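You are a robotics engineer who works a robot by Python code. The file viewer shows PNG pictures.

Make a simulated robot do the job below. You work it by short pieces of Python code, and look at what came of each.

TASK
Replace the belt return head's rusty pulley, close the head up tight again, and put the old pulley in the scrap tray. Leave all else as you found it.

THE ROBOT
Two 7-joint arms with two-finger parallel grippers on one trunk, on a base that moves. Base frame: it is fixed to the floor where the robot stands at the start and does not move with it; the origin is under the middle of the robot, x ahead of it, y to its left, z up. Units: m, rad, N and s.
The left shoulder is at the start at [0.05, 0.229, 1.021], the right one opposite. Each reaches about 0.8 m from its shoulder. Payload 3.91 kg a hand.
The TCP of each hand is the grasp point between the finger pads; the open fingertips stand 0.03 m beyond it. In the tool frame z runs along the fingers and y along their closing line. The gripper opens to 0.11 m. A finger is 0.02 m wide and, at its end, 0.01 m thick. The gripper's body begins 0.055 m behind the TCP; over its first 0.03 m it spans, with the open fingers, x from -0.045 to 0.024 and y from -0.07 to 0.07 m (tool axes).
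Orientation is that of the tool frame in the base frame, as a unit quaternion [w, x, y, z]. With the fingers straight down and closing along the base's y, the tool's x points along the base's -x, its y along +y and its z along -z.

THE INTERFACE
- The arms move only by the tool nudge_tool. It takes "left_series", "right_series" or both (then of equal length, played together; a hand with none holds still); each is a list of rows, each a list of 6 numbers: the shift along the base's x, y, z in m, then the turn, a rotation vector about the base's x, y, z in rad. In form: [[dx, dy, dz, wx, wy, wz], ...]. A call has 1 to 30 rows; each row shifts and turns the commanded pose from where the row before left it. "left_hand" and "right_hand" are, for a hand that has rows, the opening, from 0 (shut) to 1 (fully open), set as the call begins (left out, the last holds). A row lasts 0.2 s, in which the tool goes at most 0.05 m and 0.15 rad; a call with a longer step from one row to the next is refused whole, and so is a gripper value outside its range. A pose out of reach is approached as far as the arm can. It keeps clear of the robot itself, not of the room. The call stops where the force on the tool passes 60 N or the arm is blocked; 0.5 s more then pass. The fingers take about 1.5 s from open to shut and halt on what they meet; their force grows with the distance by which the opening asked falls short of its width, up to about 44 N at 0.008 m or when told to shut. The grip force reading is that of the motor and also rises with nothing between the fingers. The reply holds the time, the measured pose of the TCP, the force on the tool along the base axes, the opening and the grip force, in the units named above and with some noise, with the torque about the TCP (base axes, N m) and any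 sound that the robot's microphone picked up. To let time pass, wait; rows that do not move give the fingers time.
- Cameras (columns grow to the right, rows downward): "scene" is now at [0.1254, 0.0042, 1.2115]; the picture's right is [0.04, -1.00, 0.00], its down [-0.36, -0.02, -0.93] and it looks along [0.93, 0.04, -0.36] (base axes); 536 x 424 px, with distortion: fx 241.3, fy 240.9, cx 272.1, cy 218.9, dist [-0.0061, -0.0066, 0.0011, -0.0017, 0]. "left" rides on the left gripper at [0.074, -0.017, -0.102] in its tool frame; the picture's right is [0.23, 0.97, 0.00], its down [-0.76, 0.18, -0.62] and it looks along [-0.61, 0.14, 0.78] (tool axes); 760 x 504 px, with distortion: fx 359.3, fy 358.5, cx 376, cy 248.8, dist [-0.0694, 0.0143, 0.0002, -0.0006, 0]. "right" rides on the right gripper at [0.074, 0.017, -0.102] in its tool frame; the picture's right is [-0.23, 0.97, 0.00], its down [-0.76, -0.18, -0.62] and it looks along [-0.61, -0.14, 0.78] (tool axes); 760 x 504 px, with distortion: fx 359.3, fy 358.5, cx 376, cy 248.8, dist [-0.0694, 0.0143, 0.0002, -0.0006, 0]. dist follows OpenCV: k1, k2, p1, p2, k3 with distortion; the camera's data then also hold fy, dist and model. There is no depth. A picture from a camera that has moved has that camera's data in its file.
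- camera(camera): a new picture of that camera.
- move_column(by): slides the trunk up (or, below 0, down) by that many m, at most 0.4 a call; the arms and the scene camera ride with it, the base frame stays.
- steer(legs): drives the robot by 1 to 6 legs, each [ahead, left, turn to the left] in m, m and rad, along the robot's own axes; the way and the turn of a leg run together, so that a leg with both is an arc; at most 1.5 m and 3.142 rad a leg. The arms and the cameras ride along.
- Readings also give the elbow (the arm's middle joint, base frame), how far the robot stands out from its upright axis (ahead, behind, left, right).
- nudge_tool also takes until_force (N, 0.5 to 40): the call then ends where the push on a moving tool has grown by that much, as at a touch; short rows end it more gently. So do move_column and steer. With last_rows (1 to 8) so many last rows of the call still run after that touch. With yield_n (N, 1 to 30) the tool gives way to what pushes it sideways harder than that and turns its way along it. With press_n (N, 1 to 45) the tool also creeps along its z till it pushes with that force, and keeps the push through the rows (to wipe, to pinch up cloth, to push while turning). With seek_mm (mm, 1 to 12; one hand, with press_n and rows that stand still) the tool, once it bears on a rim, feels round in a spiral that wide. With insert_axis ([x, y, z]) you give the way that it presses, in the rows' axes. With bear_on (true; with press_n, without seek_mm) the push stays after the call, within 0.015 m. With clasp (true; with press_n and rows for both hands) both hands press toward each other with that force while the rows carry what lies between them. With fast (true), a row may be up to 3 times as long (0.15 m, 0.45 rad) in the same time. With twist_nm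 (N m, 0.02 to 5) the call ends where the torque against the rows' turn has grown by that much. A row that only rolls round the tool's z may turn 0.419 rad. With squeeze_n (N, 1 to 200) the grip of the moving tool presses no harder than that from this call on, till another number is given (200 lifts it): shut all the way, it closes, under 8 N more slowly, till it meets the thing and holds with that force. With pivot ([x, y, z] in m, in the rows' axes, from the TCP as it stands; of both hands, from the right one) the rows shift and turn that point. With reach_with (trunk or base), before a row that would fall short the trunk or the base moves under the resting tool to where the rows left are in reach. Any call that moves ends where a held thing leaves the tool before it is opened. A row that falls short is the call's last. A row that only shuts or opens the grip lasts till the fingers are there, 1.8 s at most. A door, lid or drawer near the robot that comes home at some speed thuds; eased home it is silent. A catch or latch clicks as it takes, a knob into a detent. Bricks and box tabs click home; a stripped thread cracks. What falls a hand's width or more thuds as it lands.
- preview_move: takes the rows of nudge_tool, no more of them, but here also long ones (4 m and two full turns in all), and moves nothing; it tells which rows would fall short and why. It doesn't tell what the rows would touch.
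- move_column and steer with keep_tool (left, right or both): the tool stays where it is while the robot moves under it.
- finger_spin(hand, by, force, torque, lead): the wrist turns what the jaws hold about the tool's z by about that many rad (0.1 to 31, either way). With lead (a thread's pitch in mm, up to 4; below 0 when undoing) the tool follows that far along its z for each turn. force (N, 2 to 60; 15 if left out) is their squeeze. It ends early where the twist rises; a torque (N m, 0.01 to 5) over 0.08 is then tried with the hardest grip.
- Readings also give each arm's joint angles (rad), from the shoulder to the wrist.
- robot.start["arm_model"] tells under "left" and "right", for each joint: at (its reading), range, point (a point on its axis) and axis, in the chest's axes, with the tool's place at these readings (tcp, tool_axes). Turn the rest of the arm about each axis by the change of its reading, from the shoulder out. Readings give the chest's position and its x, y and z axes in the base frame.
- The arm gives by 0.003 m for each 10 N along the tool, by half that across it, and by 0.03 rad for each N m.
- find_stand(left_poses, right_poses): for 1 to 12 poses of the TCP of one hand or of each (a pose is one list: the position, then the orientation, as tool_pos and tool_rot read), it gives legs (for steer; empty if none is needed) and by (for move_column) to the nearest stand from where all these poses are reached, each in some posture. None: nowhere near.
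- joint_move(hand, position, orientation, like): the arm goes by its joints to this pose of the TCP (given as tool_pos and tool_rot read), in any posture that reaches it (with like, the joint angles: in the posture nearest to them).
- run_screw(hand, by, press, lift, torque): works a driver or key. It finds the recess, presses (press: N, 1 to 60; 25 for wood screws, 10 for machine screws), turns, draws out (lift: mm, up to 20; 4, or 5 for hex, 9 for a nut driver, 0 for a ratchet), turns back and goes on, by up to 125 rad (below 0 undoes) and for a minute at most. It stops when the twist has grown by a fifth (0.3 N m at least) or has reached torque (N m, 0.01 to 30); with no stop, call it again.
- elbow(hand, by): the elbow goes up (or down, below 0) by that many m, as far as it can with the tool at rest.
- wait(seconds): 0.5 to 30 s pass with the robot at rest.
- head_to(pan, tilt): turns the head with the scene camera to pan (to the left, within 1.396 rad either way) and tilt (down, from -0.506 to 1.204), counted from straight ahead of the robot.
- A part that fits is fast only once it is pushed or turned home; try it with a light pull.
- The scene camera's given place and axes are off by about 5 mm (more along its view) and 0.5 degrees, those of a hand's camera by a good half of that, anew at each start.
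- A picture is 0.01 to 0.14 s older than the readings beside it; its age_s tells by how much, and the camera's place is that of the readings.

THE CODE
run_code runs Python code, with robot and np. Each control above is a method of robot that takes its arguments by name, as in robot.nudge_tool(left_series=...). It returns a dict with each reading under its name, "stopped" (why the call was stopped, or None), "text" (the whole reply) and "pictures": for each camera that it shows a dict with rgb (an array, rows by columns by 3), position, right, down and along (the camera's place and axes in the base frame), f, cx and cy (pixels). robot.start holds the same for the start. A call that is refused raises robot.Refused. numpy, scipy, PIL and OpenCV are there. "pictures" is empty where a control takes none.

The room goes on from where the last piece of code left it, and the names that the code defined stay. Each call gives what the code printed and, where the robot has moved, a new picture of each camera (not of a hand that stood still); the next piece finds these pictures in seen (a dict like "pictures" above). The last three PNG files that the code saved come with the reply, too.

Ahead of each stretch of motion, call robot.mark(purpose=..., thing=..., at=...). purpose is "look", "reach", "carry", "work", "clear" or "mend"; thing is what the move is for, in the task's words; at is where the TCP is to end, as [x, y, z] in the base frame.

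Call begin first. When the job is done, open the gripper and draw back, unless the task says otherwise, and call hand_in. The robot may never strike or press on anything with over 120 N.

Request:
begin()

```text
The code runs in /workdir/runs/start0.
time: 0.0
left_tool_pos: [0.3863, 0.3554, 1.0777]
left_tool_rot: [-0.001, 0.0, 1.0, -0.001]
left_ft_force: [-0.4, 1.0, 0.3]
left_ft_torque: [-0.04, -0.01, 0.02]
left_grip_width: 0.1099
left_grip_force: 0.1
left_joint angles: [-0.244, 2.227, 0.585, 1.682, 2.239, -1.726, 0.443]
left_elbow: [0.1135, 0.4703, 1.2058]
right_tool_pos: [0.4137, -0.0415, 1.0873]
right_tool_rot: [0.0, 0.001, 1.0, 0.0]
right_ft_force: [0.7, 0.5, 1.2]
right_ft_torque: [-0.01, 0.01, -0.01]
right_grip_width: 0.1101
right_grip_force: 0.0
right_joint angles: [1.969, 0.281, -1.262, 1.449, -1.206, 2.011, -1.831]
right_elbow: [0.3273, -0.296, 1.1437]
trunk travel left (down, up): [-0.241, 0.262]
robot x, y, heading: [-0.0013, -0.0016, 0.003]
stands out: [0.459, 0.295, 0.541, 0.364]
chest position: [0.0004, -0.0001, 1.0212]
chest axes: [[1.0, 0.0, 0.0], [0.0, 1.0, 0.0], [0.0, 0.0, 1.0]]
head pan, tilt: [0.044, 0.372]
at 0 s; pictures: scene, right, left
```

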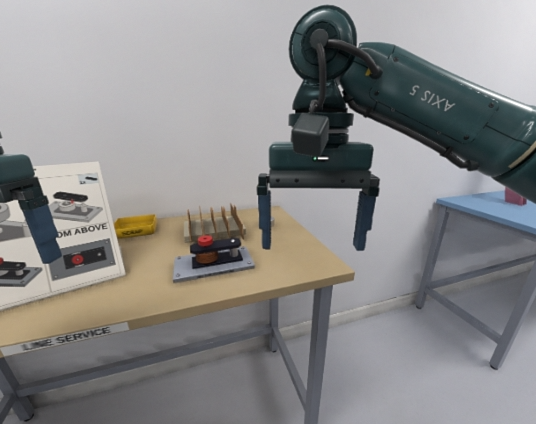

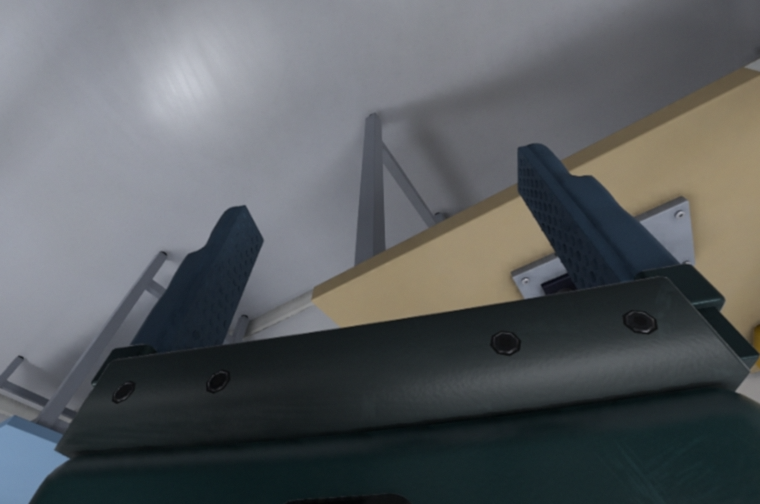

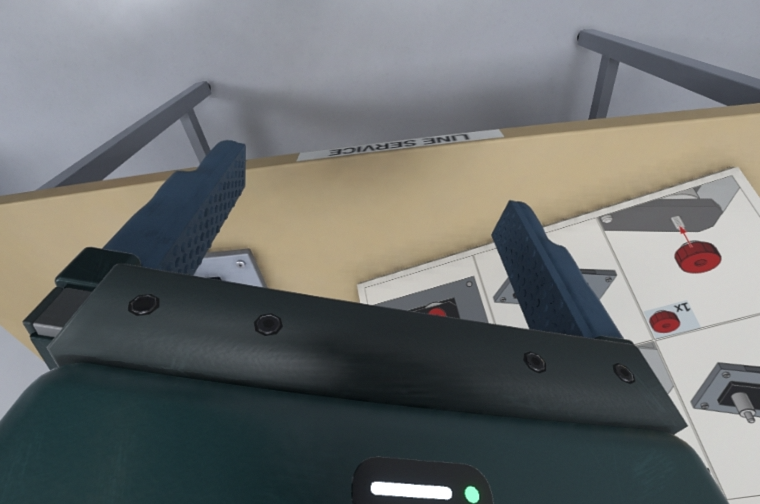

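```python
from PIL import Image
import cv2, json
print(robot.start.keys())
print(robot.start['text'])
print(robot.start['arm_model'])
P=robot.start['pictures']
for k,v in P.items():
    print(k,{a:b for a,b in v.items() if a!='rgb'})
def save(img,name,box=None,s=1):
    if isinstance(img,dict): img=img['rgb']
    im=Image.fromarray(np.asarray(img).astype(np.uint8))
    if box: im=im.crop(box)
    if s!=1: im=im.resize((int(im.width*s),int(im.height*s)),Image.BICUBIC)
    im.save(name)
save(P['scene'],'a.png',(0,140,300,340),4)
save(P['left'],'b.png',(340,140,760,504),3)
```

```text
dict_keys(['stopped', 'text', 'time', 'left_tool_pos', 'left_tool_rot', 'left_ft_force', 'left_ft_torque', 'left_grip_width', 'left_grip_force', 'left_joint angles', 'left_elbow', 'right_tool_pos', 'right_tool_rot', 'right_ft_force', 'right_ft_torque', 'right_grip_width', 'right_grip_force', 'right_joint angles', 'right_elbow', 'trunk travel left (down, up)', 'robot x, y, heading', 'stands out', 'chest position', 'chest axes', 'head pan, tilt', 'pictures', 'arm_model'])
time: 0.0
left_tool_pos: [0.3863, 0.3554, 1.0777]
left_tool_rot: [-0.001, 0.0, 1.0, -0.001]
left_ft_force: [-0.4, 1.0, 0.3]
left_ft_torque: [-0.04, -0.01, 0.02]
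left_grip_width: 0.1099
left_grip_force: 0.1
left_joint angles: [-0.244, 2.227, 0.585, 1.682, 2.239, -1.726, 0.443]
left_elbow: [0.1135, 0.4703, 1.2058]
right_tool_pos: [0.4137, -0.0415, 1.0873]
right_tool_rot: [0.0, 0.001, 1.0, 0.0]
right_ft_force: [0.7, 0.5, 1.2]
right_ft_torque: [-0.01, 0.01, -0.01]
right_grip_width: 0.1101
right_grip_force: 0.0
right_joint angles: [1.969, 0.281, -1.262, 1.449, -1.206, 2.011, -1.831]
right_elbow: [0.3273, -0.296, 1.1437]
trunk travel left (down, up): [-0.241, 0.262]
robot x, y, heading: [-0.0013, -0.0016, 0.003]
stands out: [0.459, 0.295, 0.541, 0.364]
chest position: [0.0004, -0.0001, 1.0212]
chest axes: [[1.0, 0.0, 0.0], [0.0, 1.0, 0.0], [0.0, 0.0, 1.0]]
head pan, tilt: [0.044, 0.372]
{'left': {'at': [-0.24452, 2.22617, 0.58469, 1.68302, 2.23908, -1.72631, 0.44349], 'range': [[-1.15192, 2.96706], [-0.40143, 2.56563], [-2.56563, 2.56563], [0.03491, 2.51327], [-2.86234, 2.86234], [-2.00713, 2.00713], [-3.00197, 3.00197]], 'point': [[0.05, 0.1646, 0.0], [0.05, 0.229, 0.0], [0.0637, 0.3027, 0.055], [0.1141, 0.468, 0.1878], [0.2047, 0.4424, 0.2149], [0.3869, 0.3561, 0.2465], [0.3869, 0.3562, 0.1915]], 'axis': [[0.0, -1.0, 0.0], [0.9702, 0.0, -0.2422], [-0.1476, -0.7928, -0.5913], [0.3754, 0.5082, -0.7751], [-0.8928, 0.423, -0.155], [-0.4281, -0.9037, -0.0004], [-0.0004, -0.0003, 1.0]], 'slides': [False, False, False, False, False, False, False], 'tcp': [0.3869, 0.3562, 0.0565], 'tool_axes': [[-1.0, -0.0011, -0.0004], [-0.0011, 1.0, 0.0003], [0.0004, 0.0003, -1.0]]}, 'right': {'at': [1.96873, 0.28065, -1.26187, 1.4488, -1.20602, 2.00992, -1.83033], 'range': [[-1.15192, 2.96706], [-0.40143, 2.56563], [-2.56563, 2.56563], [0.03491, 2.51327], [-2.86234, 2.86234], [-2.00713, 2.00713], [-3.00197, 3.00197]], 'point': [[0.05, -0.1646, 0.0], [0.05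, -0.229, 0.0], [0.1324, -0.2548, 0.0346], [0.3271, -0.2965, 0.1231], [0.3667, -0.2203, 0.1703], [0.4141, -0.0418, 0.257], [0.4141, -0.0418, 0.202]], 'axis': [[0.0, -1.0, 0.0], [0.3874, 0.0, -0.9219], [0.8858, -0.2769, 0.3723], [-0.4467, -0.2922, 0.8456], [0.2323, 0.8749, 0.425], [-0.9665, 0.2566, 0.0], [0.0, -0.0002, -1.0]], 'slides': [False, False, False, False, False, False, False], 'tcp': [0.4141, -0.0418, 0.067], 'tool_axes': [[-1.0, 0.0, 0.0], [0.0, 1.0, -0.0002], [0.0, -0.0002, -1.0]]}}
scene {'position': array([0.1254, 0.0042, 1.2115]), 'right': array([ 0.0437, -0.999 ,  0.    ]), 'down': array([-0.3634, -0.0159, -0.9315]), 'along': array([ 0.9306,  0.0407, -0.3637]), 'f': 241.3, 'cx': 272.1, 'cy': 218.9, 'fy': 240.9, 'dist': array([-0.0061, -0.0066,  0.0011, -0.0017,  0.    ]), 'model': 'radial', 'age_s': 0.027}
right {'position': array([ 0.3393, -0.0255,  1.1891]), 'right': array([ 2.252e-01,  9.743e-01, -3.000e-04]), 'down': array([ 0.7627, -0.1762,  0.6222]), 'along': array([ 0.6062, -0.1403, -0.7829]), 'f': 359.3, 'cx': 376.0, 'cy': 248.8, 'fy': 358.5, 'dist': array([-0.0694,  0.0143,  0.0002, -0.0006,  0.    ]), 'model': 'radial', 'age_s': 0.04}
left {'position': array([0.3137, 0.3388, 1.1807]), 'right': array([-2.286e-01,  9.735e-01,  6.000e-04]), 'down': array([0.7619, 0.1785, 0.6226]), 'along': array([ 0.606 ,  0.1428, -0.7826]), 'f': 359.3, 'cx': 376.0, 'cy': 248.8, 'fy': 358.5, 'dist': array([-0.0694,  0.0143,  0.0002, -0.0006,  0.    ]), 'model': 'radial', 'age_s': 0.032}
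at 0 s; pictures: a.png, b.png
```

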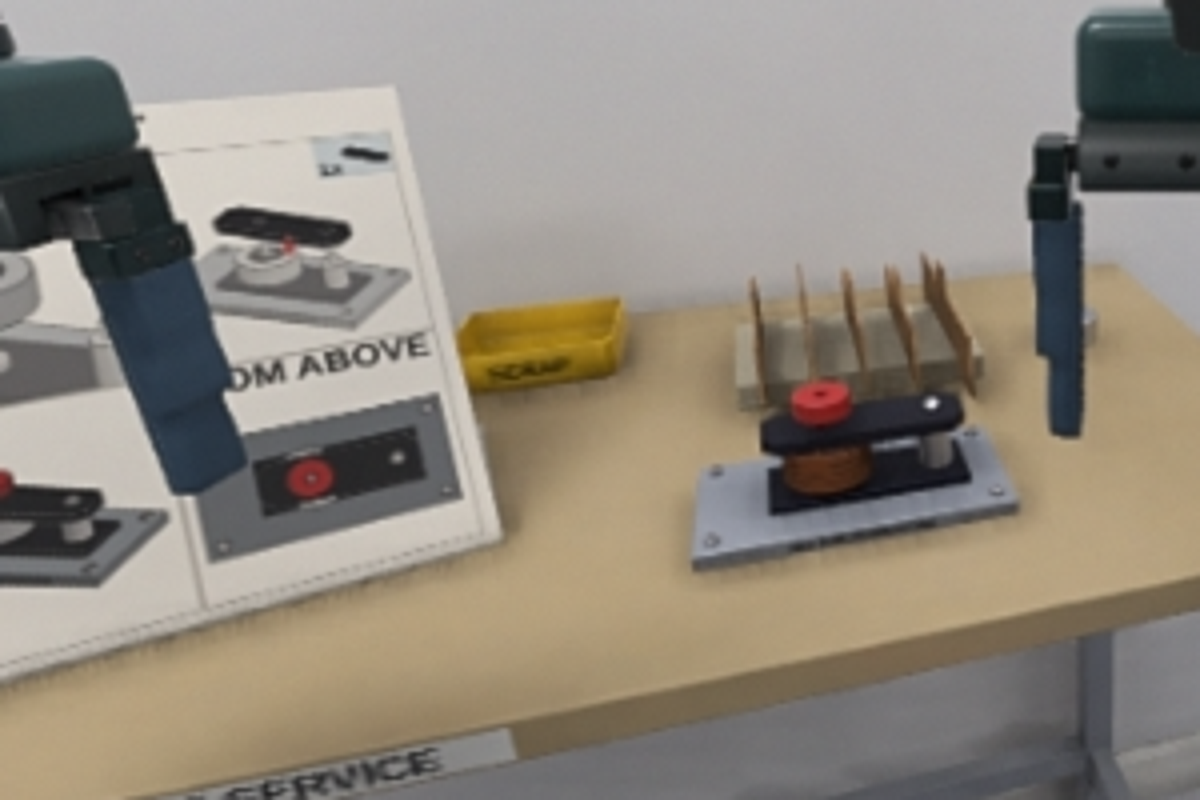

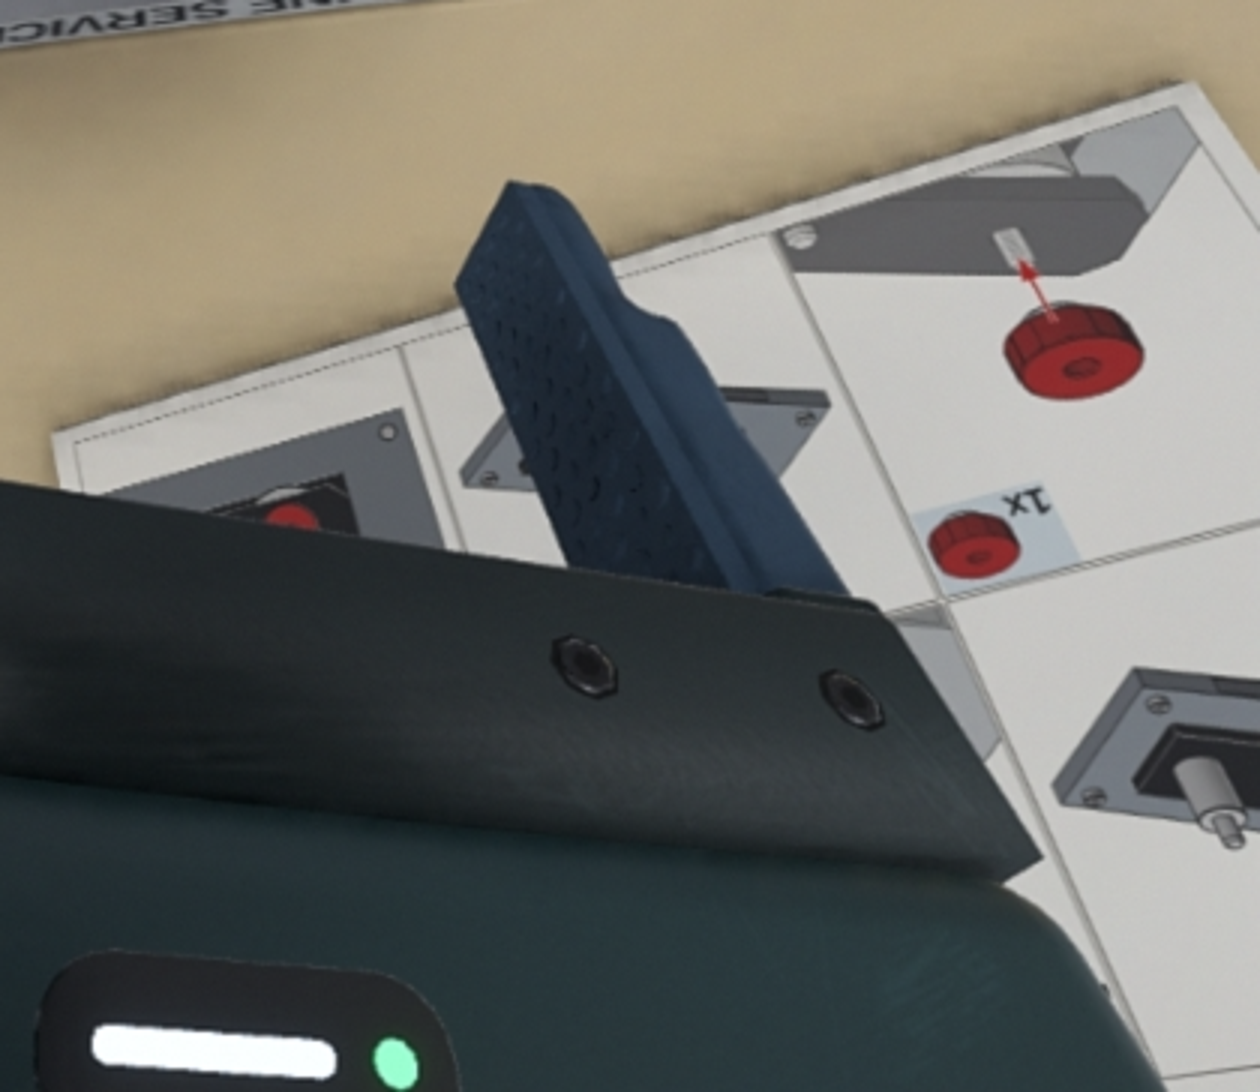

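```python
from scipy.spatial.transform import Rotation as Rot
def KD(c):
    K=np.array([[c['f'],0,c['cx']],[0,c.get('fy',c['f']),c['cy']],[0,0,1.]])
    return K,np.array(c.get('dist',np.zeros(5)),float)
def CR(c): return np.stack([c['right'],c['down'],c['along']],1)
def ray(c,u,v):
    K,D=KD(c)
    p=cv2.undistortPointsIter(np.array([[[u,v]]],float),K,D,None,None,(3,100,1e-10))[0,0]
    d=CR(c)@np.array([p[0],p[1],1.]); return np.array(c['position'],float),d/np.linalg.norm(d)
def onz(c,u,v,z):
    o,d=ray(c,u,v); return o+d*(z-o[2])/d[2]
def proj(c,X):
    K,D=KD(c); X=np.atleast_2d(X).astype(float)
    Y=(X-c['position'])@np.linalg.inv(CR(c)).T
    return cv2.projectPoints(Y,np.zeros(3),np.zeros(3),K,D)[0][:,0]
def tri(obs):
    A=np.zeros((3,3));b=np.zeros(3);R=[]
    for c,u,v in obs:
        o,d=ray(c,u,v);M=np.eye(3)-np.outer(d,d);A+=M;b+=M@o;R.append((o,M))
    X=np.linalg.solve(A,b)
    return X,[round(float(np.linalg.norm(M@(X-o))),4) for o,M in R]
np.set_printoptions(precision=4,suppress=True)
S0=P
# screws: scene near-right (249,263), near-left (178,275); right cam (525,280) , (680,214)
print(tri([(P['scene'],249.2,262.8),(P['right'],525,280)]))
print(tri([(P['scene'],178,275.2),(P['right'],680,214),(P['left'],240,264)]))
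print(tri([(P['scene'],354,273),(P['right'],312,301)]))
robot.mark(purpose="look",thing="instruction board",at=[0.3863,0.3554,1.0777])
r=robot.head_to(pan=0.62,tilt=0.45)
print(r['text'])
S1=robot.camera(camera='scene')['pictures']['scene']
save(S1,'a.png',None,2.5)
```

```text
(array([0.6806, 0.0884, 0.8665]), [0.0015, 0.0015])
(array([0.6073, 0.2501, 0.8752]), [0.0019, 0.0017, 0.0008])
(array([ 0.6686, -0.1885,  0.8519]), [0.0024, 0.0024])
time: 1.4
left_tool_pos: [0.3863, 0.3554, 1.0777]
left_tool_rot: [-0.001, 0.0, 1.0, -0.001]
left_ft_force: [-0.2, 0.2, 0.5]
left_ft_torque: [-0.03, 0.01, 0.02]
left_grip_width: 0.1099
left_grip_force: 0.1
left_joint angles: [-0.244, 2.227, 0.585, 1.682, 2.239, -1.726, 0.443]
left_elbow: [0.1135, 0.4703, 1.2058]
right_tool_pos: [0.4137, -0.0415, 1.0873]
right_tool_rot: [0.0, 0.001, 1.0, 0.0]
right_ft_force: [0.0, 0.9, 0.7]
right_ft_torque: [0.01, 0.03, -0.01]
right_grip_width: 0.1101
right_grip_force: 0.2
right_joint angles: [1.969, 0.281, -1.262, 1.449, -1.206, 2.011, -1.831]
right_elbow: [0.3273, -0.296, 1.1437]
trunk travel left (down, up): [-0.241, 0.262]
robot x, y, heading: [-0.0013, -0.0016, 0.003]
stands out: [0.459, 0.295, 0.541, 0.364]
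chest position: [0.0004, -0.0001, 1.0212]
chest axes: [[1.0, 0.0, 0.0], [0.0, 1.0, 0.0], [0.0, 0.0, 1.0]]
head pan, tilt: [0.621, 0.45]
at 1 s; pictures: scene, a.png
```

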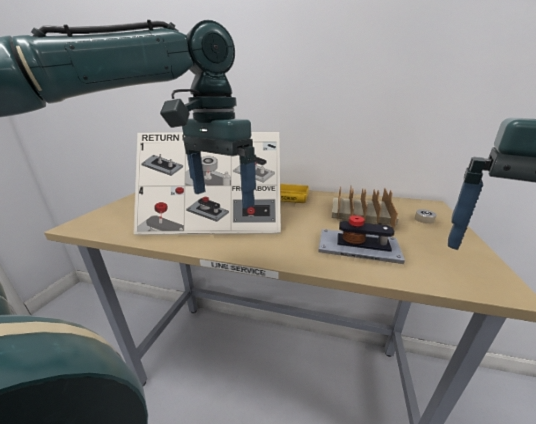

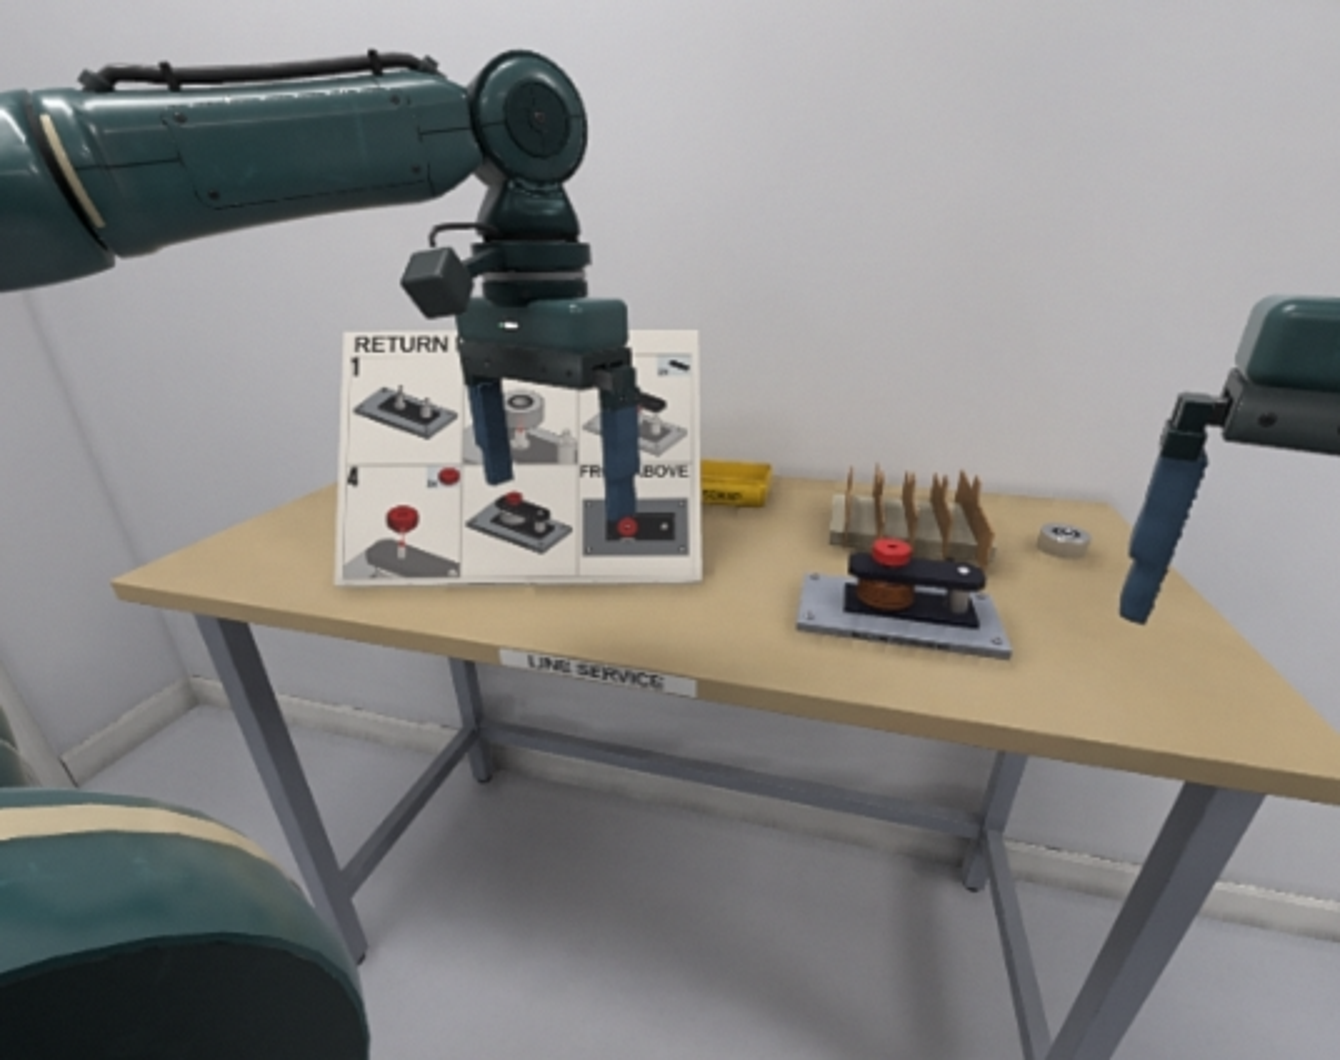

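```python
def shot(cam,n=6):
    ims=[robot.camera(camera=cam)['pictures'][cam] for _ in range(n)]
    c=dict(ims[-1]); c['rgb']=np.mean([i['rgb'].astype(float) for i in ims],0).round().astype(np.uint8)
    for k in ('position','right','down','along'): c[k]=np.mean([i[k] for i in ims],0)
    return c
S1=shot('scene',8)
save(S1,'a.png',(125,120,295,245),7)
save(S1,'b.png',(270,170,460,280),7)
zt=0.855
for n,(u,v) in dict(FL=(45,232.5),Fmid=(240,267),FR=(535,308),BR=(443,200),newp=(425,220),boardL=(134,234),boardR=(281,232),baseL=(319,251.5),baseR=(404,263),trayR=(307,202),rackL=(332,218),rackR=(397,226)).items():
    print(n,onz(S1,u,v,zt))
print(onz(S0['scene'],354,273,zt),onz(S0['scene'],279,206,zt))
```

```text
FL [0.2228 0.975  0.855 ]
Fmid [0.4382 0.3853 0.855 ]
FR [ 0.6692 -0.1616  0.855 ]
BR [1.2354 0.0198 0.855 ]
newp [0.9826 0.0585 0.855 ]
boardL [0.3745 0.7466 0.855 ]
boardR [0.6359 0.4013 0.855 ]
baseL [0.6061 0.2629 0.855 ]
baseR [0.6802 0.0731 0.855 ]
trayR [0.8958 0.453  0.855 ]
rackL [0.8163 0.316  0.855 ]
rackR [0.881 0.126 0.855]
[ 0.6627 -0.1842  0.855 ] [1.2062 0.0189 0.855 ]
at 1 s; pictures: a.png, b.png
```

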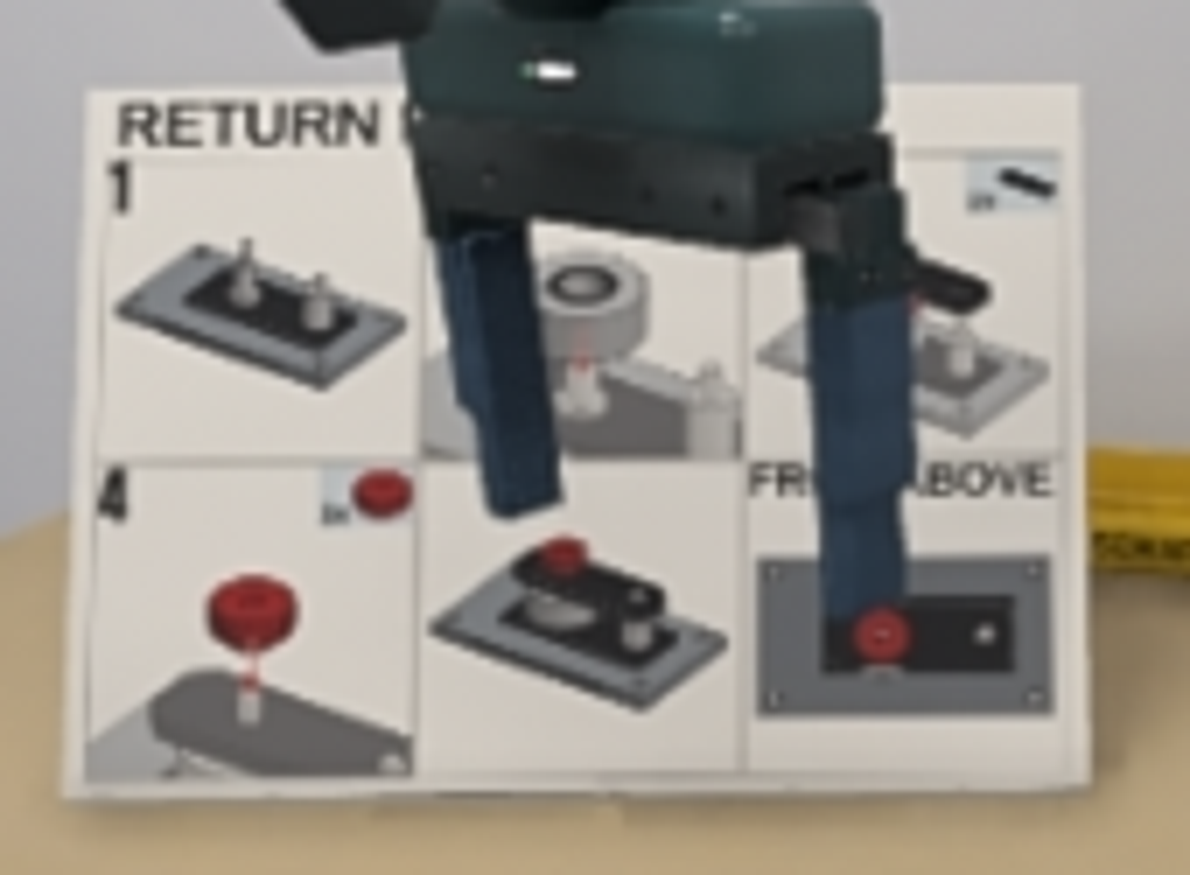

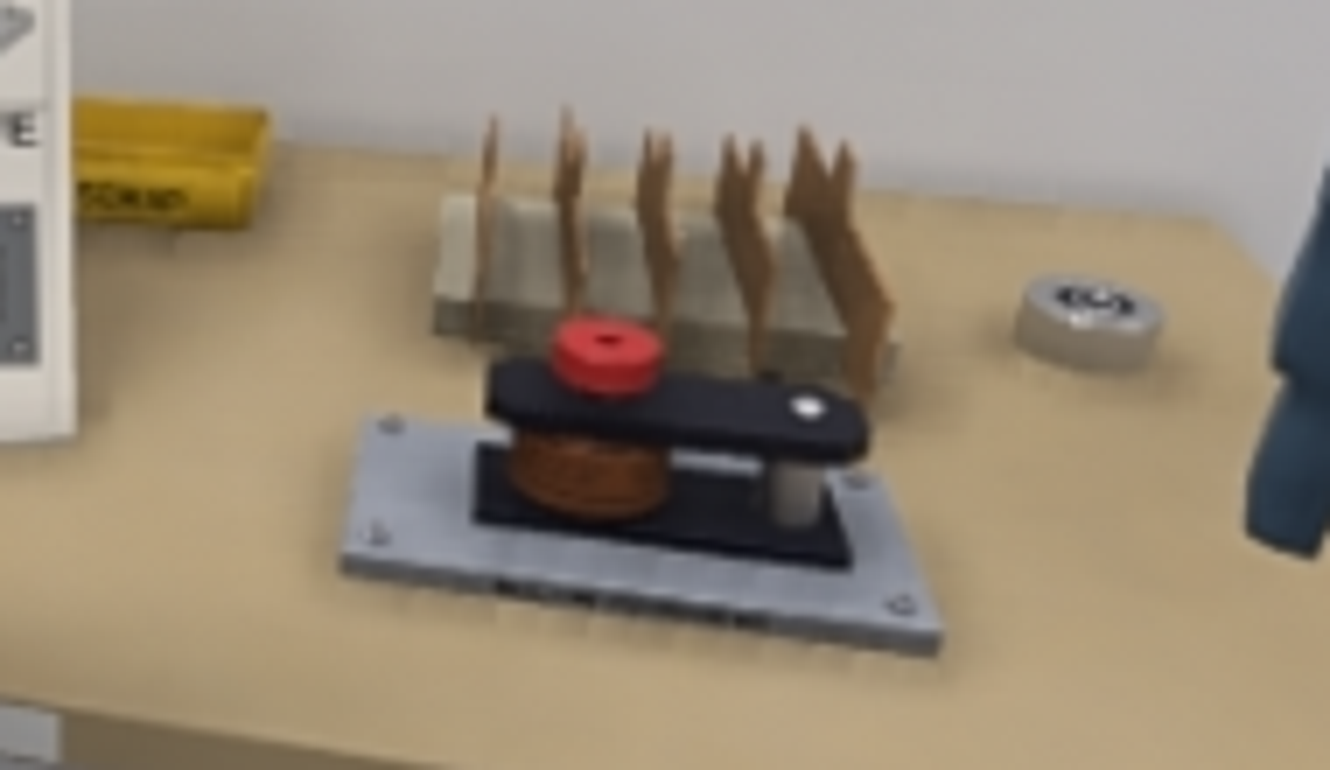

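```python
O=np.array([0.6627,-0.1842]); th=np.arctan2(0.6627-0.2228,0.975+0.1842); print(th)
e1=np.array([np.cos(th),np.sin(th)]); e2=np.array([-np.sin(th),np.cos(th)])
def T(p): return np.array([(p[:2]-O)@e1,(p[:2]-O)@e2,p[2]])
def W(d,l,z): return np.r_[O+d*e1+l*e2,z]
s0=S0['scene']
for n,(u,v,z) in dict(trayFRb=(153,234,zt),trayFLb=(118,238.5,zt),trayFRt=(153,224.5,zt+.035),trayBRt=(155.5,214,zt+.035),trayBLt=(118,218.5,zt+.035),nut=(205.3,238.5,0.93),pin=(233,241,0.915)).items():
    print(n,T(onz(s0,u,v,z)))
robot.mark(purpose="look",thing="belt return head",at=[0.4137,-0.0415,1.0873])
r=robot.head_to(pan=-0.40,tilt=0.92)
S2=shot('scene',3); save(S2,'a.png',None,2)
```

```text
0.36269766055295916
trayFRb [0.4245 0.5217 0.855 ]
trayFLb [0.4224 0.6295 0.855 ]
trayFRt [0.4254 0.5161 0.89  ]
trayBRt [0.5379 0.5199 0.89  ]
trayBLt [0.5293 0.646  0.89  ]
nut [0.1688 0.3538 0.93  ]
pin [0.1611 0.2823 0.915 ]
at 3 s; pictures: scene, a.png
```

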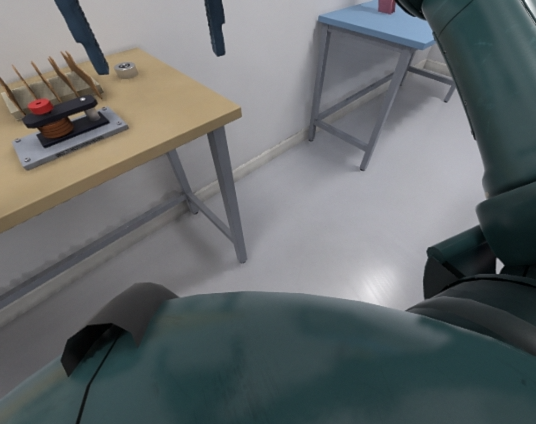

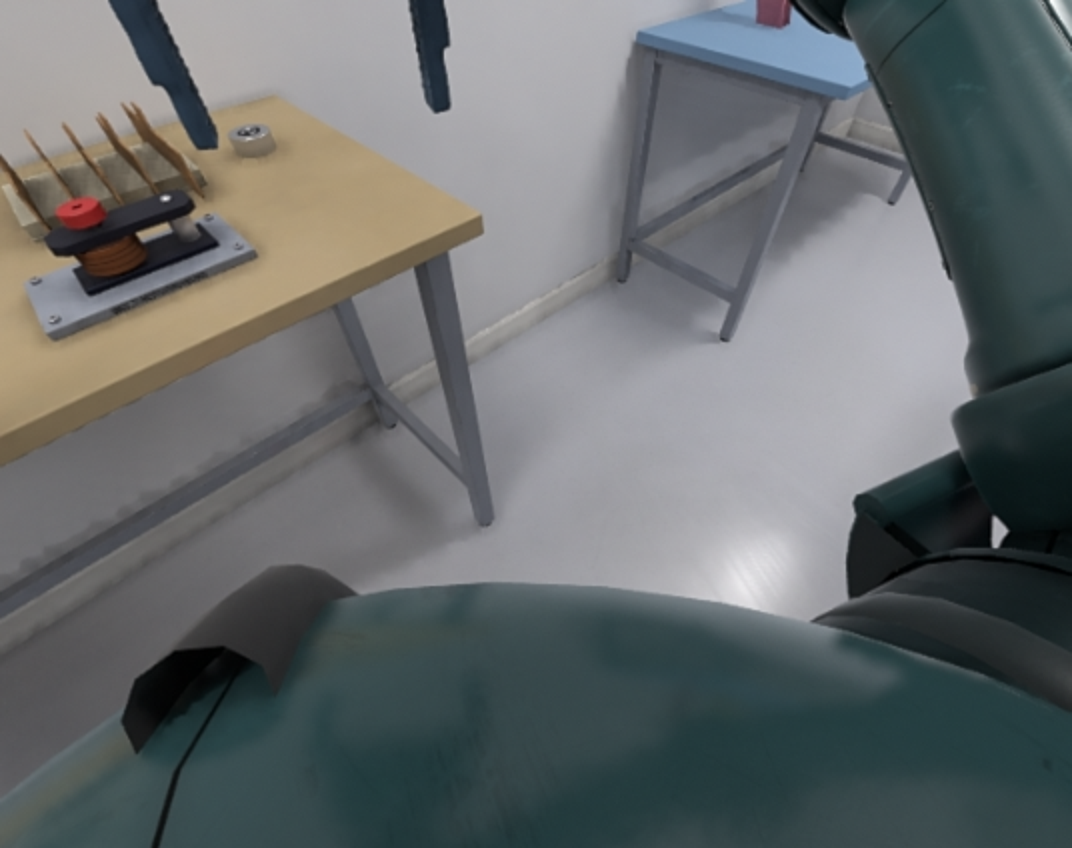

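```python
print(S2['position'], T(onz(S2,242,262,0)))
AM=robot.start['arm_model']
def fk(h,q):
    m=AM[h];R=np.eye(3);t=np.zeros(3);pts=[]
    for i in range(7):
        p=np.array(m['point'][i]);a=np.array(m['axis'][i]);a=a/np.linalg.norm(a)
        pts.append(R@p+t)
        Ri=Rot.from_rotvec(a*(q[i]-m['at'][i])).as_matrix()
        t=R@(p-Ri@p)+t;R=R@Ri
    return R@np.array(m['tcp'])+t,R@np.array(m['tool_axes']).T,np.array(pts)
R0=np.diag([-1.,1,-1])
def Rt(yaw,tilt=0):
    # yaw: base heading in which the hand camera looks; tilt: fingers lean forward
    return Rot.from_euler('z',yaw).as_matrix()@Rot.from_euler('y',-tilt).as_matrix()@R0
def quat(R):
    x,y,z,w=Rot.from_matrix(R).as_quat(); return [w,x,y,z]
def q2R(q): return Rot.from_quat([q[1],q[2],q[3],q[0]]).as_matrix()
def pose(p,R): return [float(x) for x in list(p)+quat(R)]
rp=[pose(W(.165,.32,.94),Rt(th+np.pi/2)),pose(W(.165,.355,.91),Rt(th+np.pi/2)),pose(W(.385,.113,.89),Rt(th)),pose(W(.46,.555,.92),Rt(th+.5,.7))]
lp=[pose(W(.165,.355,.95),Rt(th-.5))]
f=robot.find_stand(left_poses=lp,right_poses=rp); print(f['text'])
f=robot.find_stand(left_poses=lp,right_poses=rp[:3]); print(f['text'])
from scipy.optimize import least_squares
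def ik(h,p,R,stand,q0=None,w0=0.003):
    c=W(stand[0],stand[1],stand[3]);Rc=Rot.from_euler('z',th+stand[2]).as_matrix()
    pl=Rc.T@(p-c);Rl=Rc.T@R;rg=np.array(AM[h]['range'])
    q0=np.clip(AM[h]['at'] if q0 is None else q0,rg[:,0]+.06,rg[:,1]-.06)
    def e(q):
        a,b,_=fk(h,q);return np.r_[a-pl,.3*Rot.from_matrix(b@Rl.T).as_rotvec(),w0*(q-q0)]
    s=least_squares(e,q0,bounds=(rg[:,0]+.05,rg[:,1]-.05))
    pts=fk(h,s.x)[2]
    return s.x,np.linalg.norm(e(s.x)[:6]),T(Rc@pts[3]+c),T(Rc@pts[5]+c)
for stand in [(-.25,.42,.3,1.15),(-.27,.42,.4,1.15)]:
    print(stand)
    for h,p,R in [('left',W(.165,.355,.95),Rt(th-.5)),('left',W(.02,.55,1.05),Rt(th-.5)),('right',W(.165,.32,.94),Rt(th+np.pi/2)),('right',W(.165,.32,1.0),Rt(th+np.pi/2)),('right',W(.13,.13,.89),Rt(th+np.pi/2)),('right',W(.385,.113,.89),Rt(th+np.pi/2)),('right',W(.46,.555,.92),Rt(th+.5,.8))]:
        print(h,*ik(h,p,R,stand))
```

```text
[ 0.0998 -0.0296  1.1629] [0.0704 0.0498 0.    ]
legs: [[0.375, 0.15, 0.0], [0.0, 0.0, 0.524]]
by: 0.1
legs: [[0.375, 0.075, 0.0], [0.0, 0.0, 0.524]]
by: 0.0
(-0.25, 0.42, 0.3, 1.15)
left [-1.1019  2.5156  1.2104  2.2151  1.8043 -0.9048  0.698 ] 0.25985442772149037 [-0.0925  0.8826  1.2622] [0.0349 0.6214 1.1852]
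left [-1.1019  2.5156  1.4633  2.2697  1.9671 -1.3877  0.8018] 0.04286773024014299 [-0.0938  0.8812  1.2669] [0.0036 0.5978 1.2424]
right [ 2.2027  0.7464 -2.4203  2.3031 -1.5728  1.0243 -2.952 ] 0.048451675364089154 [0.1157 0.0833 1.2776] [0.1214 0.337  1.1164]
right [ 1.2725  0.8582 -1.058   2.2684 -1.5694  1.9571 -2.952 ] 0.053704431533167084 [0.1313 0.0647 1.096 ] [0.1245 0.3478 1.1968]
right [ 1.9831  1.2292 -2.5156  2.4633 -2.0639  1.2906 -2.952 ] 0.11882357878520773 [ 0.0574 -0.0262  1.1811] [0.081  0.2409 1.0452]
right [ 1.8844  0.9898 -2.5156  1.8237 -2.1791  0.8623 -2.952 ] 0.20441917962634035 [0.1085 0.0267 1.19  ] [0.2409 0.2158 0.9975]
right [ 1.4646  0.2581 -1.7273  0.9826 -2.1362  0.7228 -2.2954] 7.68446997052518e-05 [0.1724 0.2482 1.1146] [0.3404 0.4896 1.0524]
(-0.27, 0.42, 0.4, 1.15)
left [-1.1019  2.5156  1.2258  2.2252  1.8054 -0.8675  0.6142] 0.2977867869139621 [-0.1595  0.8959  1.2625] [-0.0097  0.646   1.1882]
left [-1.1019  2.5156  1.4435  2.2209  1.9564 -1.3354  0.6512] 0.0756764174312628 [-0.1605  0.8946  1.2665] [-0.0214  0.6291  1.2433]
right [ 2.2695  0.8659 -2.5156  2.3232 -1.5992  1.0483 -2.952 ] 0.0521927126680472 [0.1118 0.0848 1.2725] [0.1189 0.341  1.1155]
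right [ 1.2253  0.9859 -0.9961  2.2913 -1.5602  1.9571 -2.952 ] 0.05857999334502041 [0.1261 0.0683 1.0976] [0.1214 0.3519 1.1972]
right [ 1.968   1.3613 -2.5156  2.4633 -2.1012  1.3531 -2.952 ] 0.13099789618057636 [ 0.0527 -0.0187  1.1644] [0.0779 0.2535 1.0394]
right [ 1.865   1.1139 -2.5156  1.7982 -2.2254  0.8709 -2.952 ] 0.21271780534871718 [0.1058 0.0338 1.1771] [0.2421 0.2216 0.986 ]
right [ 1.4584  0.4001 -1.7077  1.0279 -2.1498  0.726  -2.2922] 7.402328185167995e-05 [0.1732 0.2476 1.1144] [0.3404 0.4896 1.0524]
at 3 s; pictures: scene
```

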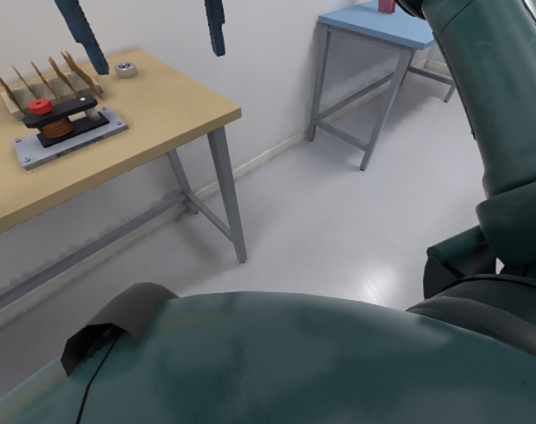

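```python
stand=(-.22,.40,.2,1.14)
qL0=np.array([1.5,.5,1.3,1.5,1.2,-1.5,0])
for h,p,R,q0 in [('left',W(.165,.355,.95),Rt(th-.5),qL0),('left',W(.165,.355,1.05),Rt(th),qL0),('left',W(.02,.55,1.05),Rt(th-.5),qL0),
   ('right',W(.165,.32,.94),Rt(th-np.pi/2),None),('right',W(.165,.355,1.02),Rt(th-np.pi/2),None),('right',W(.165,.13,.89),Rt(th-np.pi/2),None),('right',W(.385,.113,.89),Rt(th-np.pi/2),None),('right',W(.385,.113,.89),Rt(th),None),('right',W(.46,.555,.92),Rt(th+.5,.7),None)]:
    print(h,*ik(h,p,R,stand,q0))
c=W(stand[0],stand[1],stand[3]);Rc=Rot.from_euler('z',th+stand[2]).as_matrix();print(c,th+stand[2])
def rel(p): return Rc.T@(p-c)+np.array([0,0,1.0212])
pl=rel(W(.165,.355,1.0));pr=rel(W(.165,.10,1.05));print(pl,pr)
pv=robot.preview_move(left_series=[list(pl-np.array([0.3863,0.3554,1.0777]))+[0,0,-.7]],right_series=[list(pr-np.array([0.4137,-0.0415,1.0873]))+[0,0,-1.77]])
print(pv['text'])
for p in ([0.3863,0.3554,1.0777],[0.4137,-0.0415,1.0873]): print(T(Rc@(np.array(p)-[0,0,1.0212])+c))
```

```text
left [ 1.1912 -0.1678 -1.1905  1.5039  1.1345 -1.9571  0.8115] 9.680875614768094e-05 [0.0755 0.622  1.0348] [0.1651 0.355  1.14  ]
left [ 1.5098 -0.1695 -1.1828  1.4492  1.4553 -1.9571  1.384 ] 0.0001073456257825604 [0.0938 0.6252 1.1291] [0.165 0.355 1.24 ]
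left [ 1.47    0.5235 -1.0558  2.3572  1.8487 -1.9571  1.1653] 0.00011324541872625922 [0.027  0.8264 1.1219] [0.02   0.5501 1.24  ]
right [ 1.4962  0.8233 -1.523   2.17   -1.6165  1.5936 -0.026 ] 0.00011356700176694144 [0.1373 0.0207 1.1242] [0.1651 0.32   1.13  ]
right [ 1.7635  0.6934 -1.5441  2.0793 -1.368   1.6288  0.0229] 0.00010518286081495078 [0.1524 0.0554 1.1886] [0.1651 0.355  1.21  ]
right [ 1.4757  1.4702 -1.6968  2.2404 -1.7164  1.4043 -0.588 ] 0.00011544982644015937 [-0.0152 -0.1048  1.1327] [0.1651 0.13   1.08  ]
right [ 1.4553  0.9494 -1.5826  1.2438 -1.6006  1.4491 -1.0743] 5.903736697569954e-05 [ 0.1138 -0.0112  1.1171] [0.385 0.113 1.08 ]
right [ 1.4617  0.9494 -1.5931  1.244  -1.5956  1.4453 -2.6446] 4.7880946775773255e-05 [ 0.1139 -0.0112  1.1181] [0.385 0.113 1.08 ]
right [ 1.4993  0.0263 -1.7326  0.8236 -1.949   0.8145 -2.4371] 9.900900065020721e-05 [0.1754 0.2584 1.1146] [0.3525 0.4962 1.0654]
[0.3151 0.1117 1.14  ] 0.5626976605529592
[ 0.3684 -0.1206  0.8812] [ 0.3177 -0.3705  0.9312]
left hand would fall short: row 1 (row 1: joint 1, 2 at its end (1 is at the shoulder); short by 0.233 m and 0.314 rad; the last pose is in reach with the trunk moved by 0.05 m; with reach_with the robot looks for a place from which the rows are in reach)
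[0.088  0.8251 1.1965]
[0.1937 0.4415 1.2061]
at 3 s; pictures: scene
```

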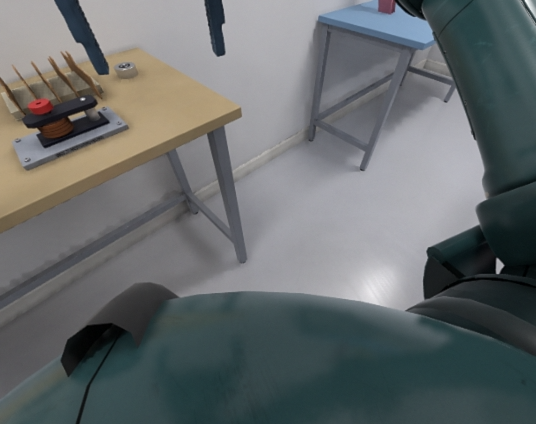

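```python
for stand in [(-.22,.40,.2,1.14),(-.20,.38,.1,1.14)]:
  print(stand)
  for q1 in (1.3,1.6,1.9,2.2):
    for p in (W(.165,.355,.95),W(.165,.355,1.05)):
        print(*ik('left',p,Rt(th-.5),stand,np.array([q1,.3,-1.7,1.5,1.5,-1.5,1.])))
  print(*ik('right',W(.46,.555,.92),Rt(th+.5,.7),stand))
for pl in ([0.368,-0.12,0.88],[0.368,-0.12,0.83],[0.36,-0.06,0.88],[0.36,-0.06,0.83],[0.36,-0.0,0.88]):
    pv=robot.preview_move(left_series=[list(np.array(pl)-np.array([0.3863,0.3554,1.0777]))+[0,0,-.7]],right_series=[list(pr-np.array([0.4137,-0.0415,1.0873]))+[0,0,-1.77]])
    print(pl,pv['text'])
```

```text
(-0.22, 0.4, 0.2, 1.14)
[ 1.5403 -0.095  -1.54    1.5041  1.538  -1.6025  0.898 ] 1.8690815095251398e-05 [0.0938 0.6469 1.1312] [0.165 0.355 1.14 ]
[ 1.7118 -0.1119 -1.3976  1.4492  1.6925 -1.7426  0.8837] 2.9471572501510147e-05 [0.0906 0.6413 1.1863] [0.165 0.355 1.24 ]
[ 1.6041 -0.095  -1.6038  1.5041  1.6061 -1.537   0.8979] 1.6936649742405646e-05 [0.0938 0.6469 1.1495] [0.165 0.355 1.14 ]
[ 1.7709 -0.1035 -1.4603  1.4492  1.7585 -1.6821  0.8741] 2.6478042531380666e-05 [0.0876 0.6431 1.203 ] [0.165 0.355 1.24 ]
[ 1.6671 -0.0991 -1.6669  1.5041  1.6738 -1.4723  0.8934] 1.7663791344773567e-05 [0.0927 0.6455 1.1675] [0.165 0.355 1.14 ]
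[ 1.8302 -0.0988 -1.523   1.4492  1.8245 -1.6226  0.8607] 2.527647040829429e-05 [0.0837 0.6437 1.2195] [0.165 0.355 1.24 ]
[ 1.7283 -0.1069 -1.7282  1.5041  1.7407 -1.4097  0.8848] 2.0832549273910863e-05 [0.0908 0.6428 1.1849] [0.165 0.355 1.14 ]
[ 1.8886 -0.0978 -1.5848  1.4492  1.89   -1.5651  0.8438] 2.616882875881015e-05 [0.079  0.643  1.2355] [0.165 0.355 1.24 ]
[ 1.4993  0.0263 -1.7326  0.8236 -1.949   0.8145 -2.4371] 9.900900065020721e-05 [0.1754 0.2584 1.1146] [0.3525 0.4962 1.0654]
(-0.2, 0.38, 0.1, 1.14)
[ 1.5369  0.0972 -1.5375  1.7344  1.5422 -1.6059  1.0361] 1.2326604250406012e-05 [0.1346 0.6539 1.1301] [0.165 0.355 1.14 ]
[ 1.7072  0.0807 -1.3922  1.6808  1.7288 -1.7425  1.0258] 1.9381556543932894e-05 [0.132  0.6488 1.1857] [0.165 0.355 1.24 ]
[ 1.6144  0.0968 -1.6129  1.7344  1.6073 -1.5265  1.0358] 9.082249114225817e-06 [0.1346 0.6538 1.1526] [0.165 0.355 1.14 ]
[ 1.7793  0.091  -1.4657  1.6808  1.7917 -1.669   1.0116] 1.5048634335643327e-05 [0.1279 0.6514 1.2063] [0.165 0.355 1.24 ]
[ 1.6906  0.0908 -1.687   1.7344  1.672  -1.4482  1.0304] 7.62344075805873e-06 [0.1331 0.6519 1.1747] [0.165 0.355 1.14 ]
[ 1.8514  0.0959 -1.5392  1.6808  1.8548 -1.5972  0.9931] 1.189680118961327e-05 [0.1226 0.6523 1.2265] [0.165 0.355 1.24 ]
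[ 1.7639  0.0796 -1.7583  1.7344  1.736  -1.3728  1.0201] 9.414167441805416e-06 [0.1304 0.6483 1.1959] [0.165 0.355 1.14 ]
[ 1.922   0.0956 -1.6111  1.6808  1.9177 -1.5283  0.9706] 1.1203277832446818e-05 [0.1163 0.6516 1.246 ] [0.165  0.3549 1.24  ]
[ 1.4897 -0.2059 -1.7538  0.6313 -1.875   0.7961 -2.5168] 0.0001757872022688053 [0.161  0.2692 1.1121] [0.3524 0.4962 1.0654]
[0.368, -0.12, 0.88] left hand would fall short: row 1 (row 1: joint 1, 2 at its end (1 is at the shoulder); short by 0.232 m and 0.314 rad; the last pose is in reach with the trunk moved by 0.05 m; with reach_with the robot looks for a place from which the rows are in reach)
[0.368, -0.12, 0.83] left hand would fall short: row 1 (row 1: joint 1, 2 at its end (1 is at the shoulder); short by 0.24 m and 0.314 rad; another posture of the arm reaches the last pose; with reach_with the robot looks for a place from which the rows are in reach)
[0.36, -0.06, 0.88] left hand would fall short: row 1 (row 1: joint 1, 2 at its end (1 is at the shoulder); short by 0.165 m and 0.244 rad; another posture of the arm reaches the last pose; with reach_with the robot looks for a place from which the rows are in reach)
[0.36, -0.06, 0.83] left hand would fall short: row 1 (row 1: joint 1, 2 at its end (1 is at the shoulder); short by 0.173 m and 0.244 rad; another posture of the arm reaches the last pose; with reach_with the robot looks for a place from which the rows are in reach)
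[0.36, -0.0, 0.88] left hand would fall short: row 1 (row 1: joint 1, 2 at its end (1 is at the shoulder); short by 0.101 m and 0.175 rad; another posture of the arm reaches the last pose; with reach_with the robot looks for a place from which the rows are in reach)
at 3 s; pictures: scene
```

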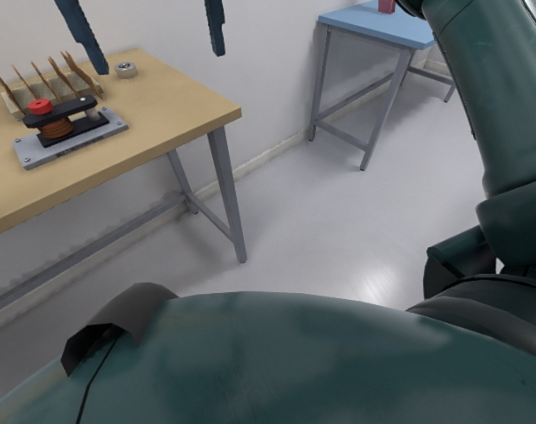

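```python
last={}
def upd(r):
    last.update({k:v for k,v in r.items() if k!='pictures'}); return r
upd(robot.camera(camera='scene'))
def cur(h): return np.array(last[h+'_tool_pos'],float),q2R(last[h+'_tool_rot'])
def brief(r,hs=('left','right')):
    print('t',r.get('time'),'stopped:',r.get('stopped'))
    for h in hs:
        p,R=cur(h); yaw=np.arctan2(-R[1,0],-R[0,0])-th
        print(h,'T',T(p),'yaw %.3f'%yaw,'z',R[:,2],'F',r[h+'_ft_force'],'M',r[h+'_ft_torque'],'w',r[h+'_grip_width'],'g',r[h+'_grip_force'],'q',r[h+'_joint angles'],'elb',T(np.array(r[h+'_elbow'])))
    known=('time','left_','right_','trunk','robot x','stands','chest','head pan')
    for l in r['text'].split('\n'):
        if not l.startswith(known): print('  >>',l)
def path(p0,Ra,way,v=0.035,w=0.12,ease=True):
    # way: list of (p,R); rounded polyline, eased at both ends
    from scipy.spatial.transform import Slerp
    Ps=[np.array(p0)]+[np.array(a[0]) for a in way];Rs=[Ra]+[a[1] for a in way]
    c=[0]
    for i in range(1,len(Ps)):
        c.append(c[-1]+max(np.linalg.norm(Ps[i]-Ps[i-1])/v,Rot.from_matrix(Rs[i]@Rs[i-1].T).magnitude()/w,1e-3))
    c=np.array(c);n=max(1,int(np.ceil(c[-1])))
    wt=np.ones(n)
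    if ease and n>=2: wt=np.r_[.5,np.ones(n-1),.5]
    s=np.clip(np.r_[0,np.cumsum(wt)]/wt.sum()*c[-1],0,c[-1])
    PP=np.stack([np.interp(s,c,np.array(Ps)[:,k]) for k in range(3)],1);RR=Slerp(c,Rot.from_matrix(Rs))(s)
    return [[float(x) for x in np.r_[PP[i+1]-PP[i],(RR[i+1]*RR[i].inv()).as_rotvec()]] for i in range(len(s)-1)]
cmd={}
def go(h,way,hand=None,v=0.035,w=0.12,hold=0,fromcmd=False,quiet=False,**kw):
    p,R=cmd[h] if (fromcmd and h in cmd) else cur(h)
    rows=path(p,R,way,v,w)+[[0.]*6]*hold
    a={h+'_series':rows}
    if hand is not None: a[h+'_hand']=hand
    r=upd(robot.nudge_tool(**a,**kw)); cmd[h]=(np.array(way[-1][0]),way[-1][1])
    if r['stopped']: cmd[h]=cur(h)
    if not quiet: brief(r,(h,))
    return r
stand=(-.22,.40,.2,1.16)
c=W(stand[0],stand[1],0);Rc=Rot.from_euler('z',th+stand[2]).as_matrix()
pl=Rc.T@(W(.11,.44,1.07)-c);pr=Rc.T@(W(.22,.06,1.08)-c);print(pl,pr)
robot.mark(purpose="reach",thing="belt return head",at=[float(x) for x in pr])
r=upd(robot.move_column(by=0.14,keep_tool='both'));brief(r);print(r['chest position'])
r=go('right',[(pr,Rt(-.5))],hand=0.65)
qL=ik('left',W(.11,.44,1.07),Rt(th-.9),stand,np.array([1.75,.3,-1.6,1.8,1.7,-1.5,1.]));print(qL)
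qa=np.array(last['left_joint angles'])
for s in np.linspace(0,1,7):
    a,b,pts=fk('left',qa+(qL[0]-qa)*s);print(a,b[:,2],pts[3])
```

```text
[ 0.3314 -0.0264  1.07  ] [ 0.3637 -0.4206  1.08  ]
t 5.8 stopped: None
left T [-0.0653  0.6031  1.076 ] yaw -0.363 z [-0.002 -0.002 -1.   ] F [-0.3, -0.3, -1.3] M [-0.05, 0.0, -0.03] w 0.1099 g 0.0 q [-0.368, 2.072, 0.445, 1.951, 2.016, -1.429, 0.552] elb [-0.2646  0.8287  1.3008]
right T [-0.1807  0.2215  1.0877] yaw -0.365 z [ 0.  0. -1.] F [-0.2, 0.2, 0.9] M [0.03, 0.0, 0.0] w 0.1101 g 0.0 q [1.731, 0.38, -1.393, 1.731, -1.382, 1.778, -1.756] elb [-0.352  -0.0177  1.2107]
[-0.0006, 0.0019, 1.161]
t 8.5 stopped: None
right T [-0.3645 -0.1154  1.0819] yaw -0.862 z [-0.0005  0.0063 -1.    ] F [0.7, -1.7, 0.4] M [0.03, -0.02, -0.03] w 0.0718 g 0.0 q [1.724, 1.461, -1.37, 1.913, -1.426, 1.895, -2.164] elb [-0.647  -0.1309  1.1738]
  >> right joints allow a turn about the tool's z of: [5.061, -0.698]
(array([ 1.8099,  0.2053, -1.4725,  1.8768,  1.8386, -1.6378,  0.592 ]), np.float64(1.9267387618903667e-05), array([0.0672, 0.7364, 1.2347]), array([0.11  , 0.4399, 1.26  ]))
[ 0.3869  0.356  -0.0832] [ 0.001  -0.0013 -1.    ] [0.1231 0.4967 0.1397]
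[ 0.3674  0.3941 -0.1056] [ 0.065  -0.235  -0.9698] [0.0701 0.5329 0.061 ]
[ 0.3767  0.353  -0.14  ] [ 0.0705 -0.4832 -0.8727] [ 0.0829  0.5363 -0.0317]
[ 0.4009  0.252  -0.144 ] [-0.029  -0.6348 -0.7721] [ 0.1547  0.5064 -0.0927]
[ 0.4019  0.1294 -0.1154] [-0.177  -0.6044 -0.7767] [ 0.2514  0.4472 -0.0913]
[ 0.3679  0.0271 -0.089 ] [-0.2103 -0.3726 -0.9039] [ 0.3275  0.3661 -0.0264]
[ 0.3314 -0.0264 -0.09  ] [ 0. -0. -1.] [0.3484 0.2727 0.0747]
at 9 s; pictures: scene, right
```

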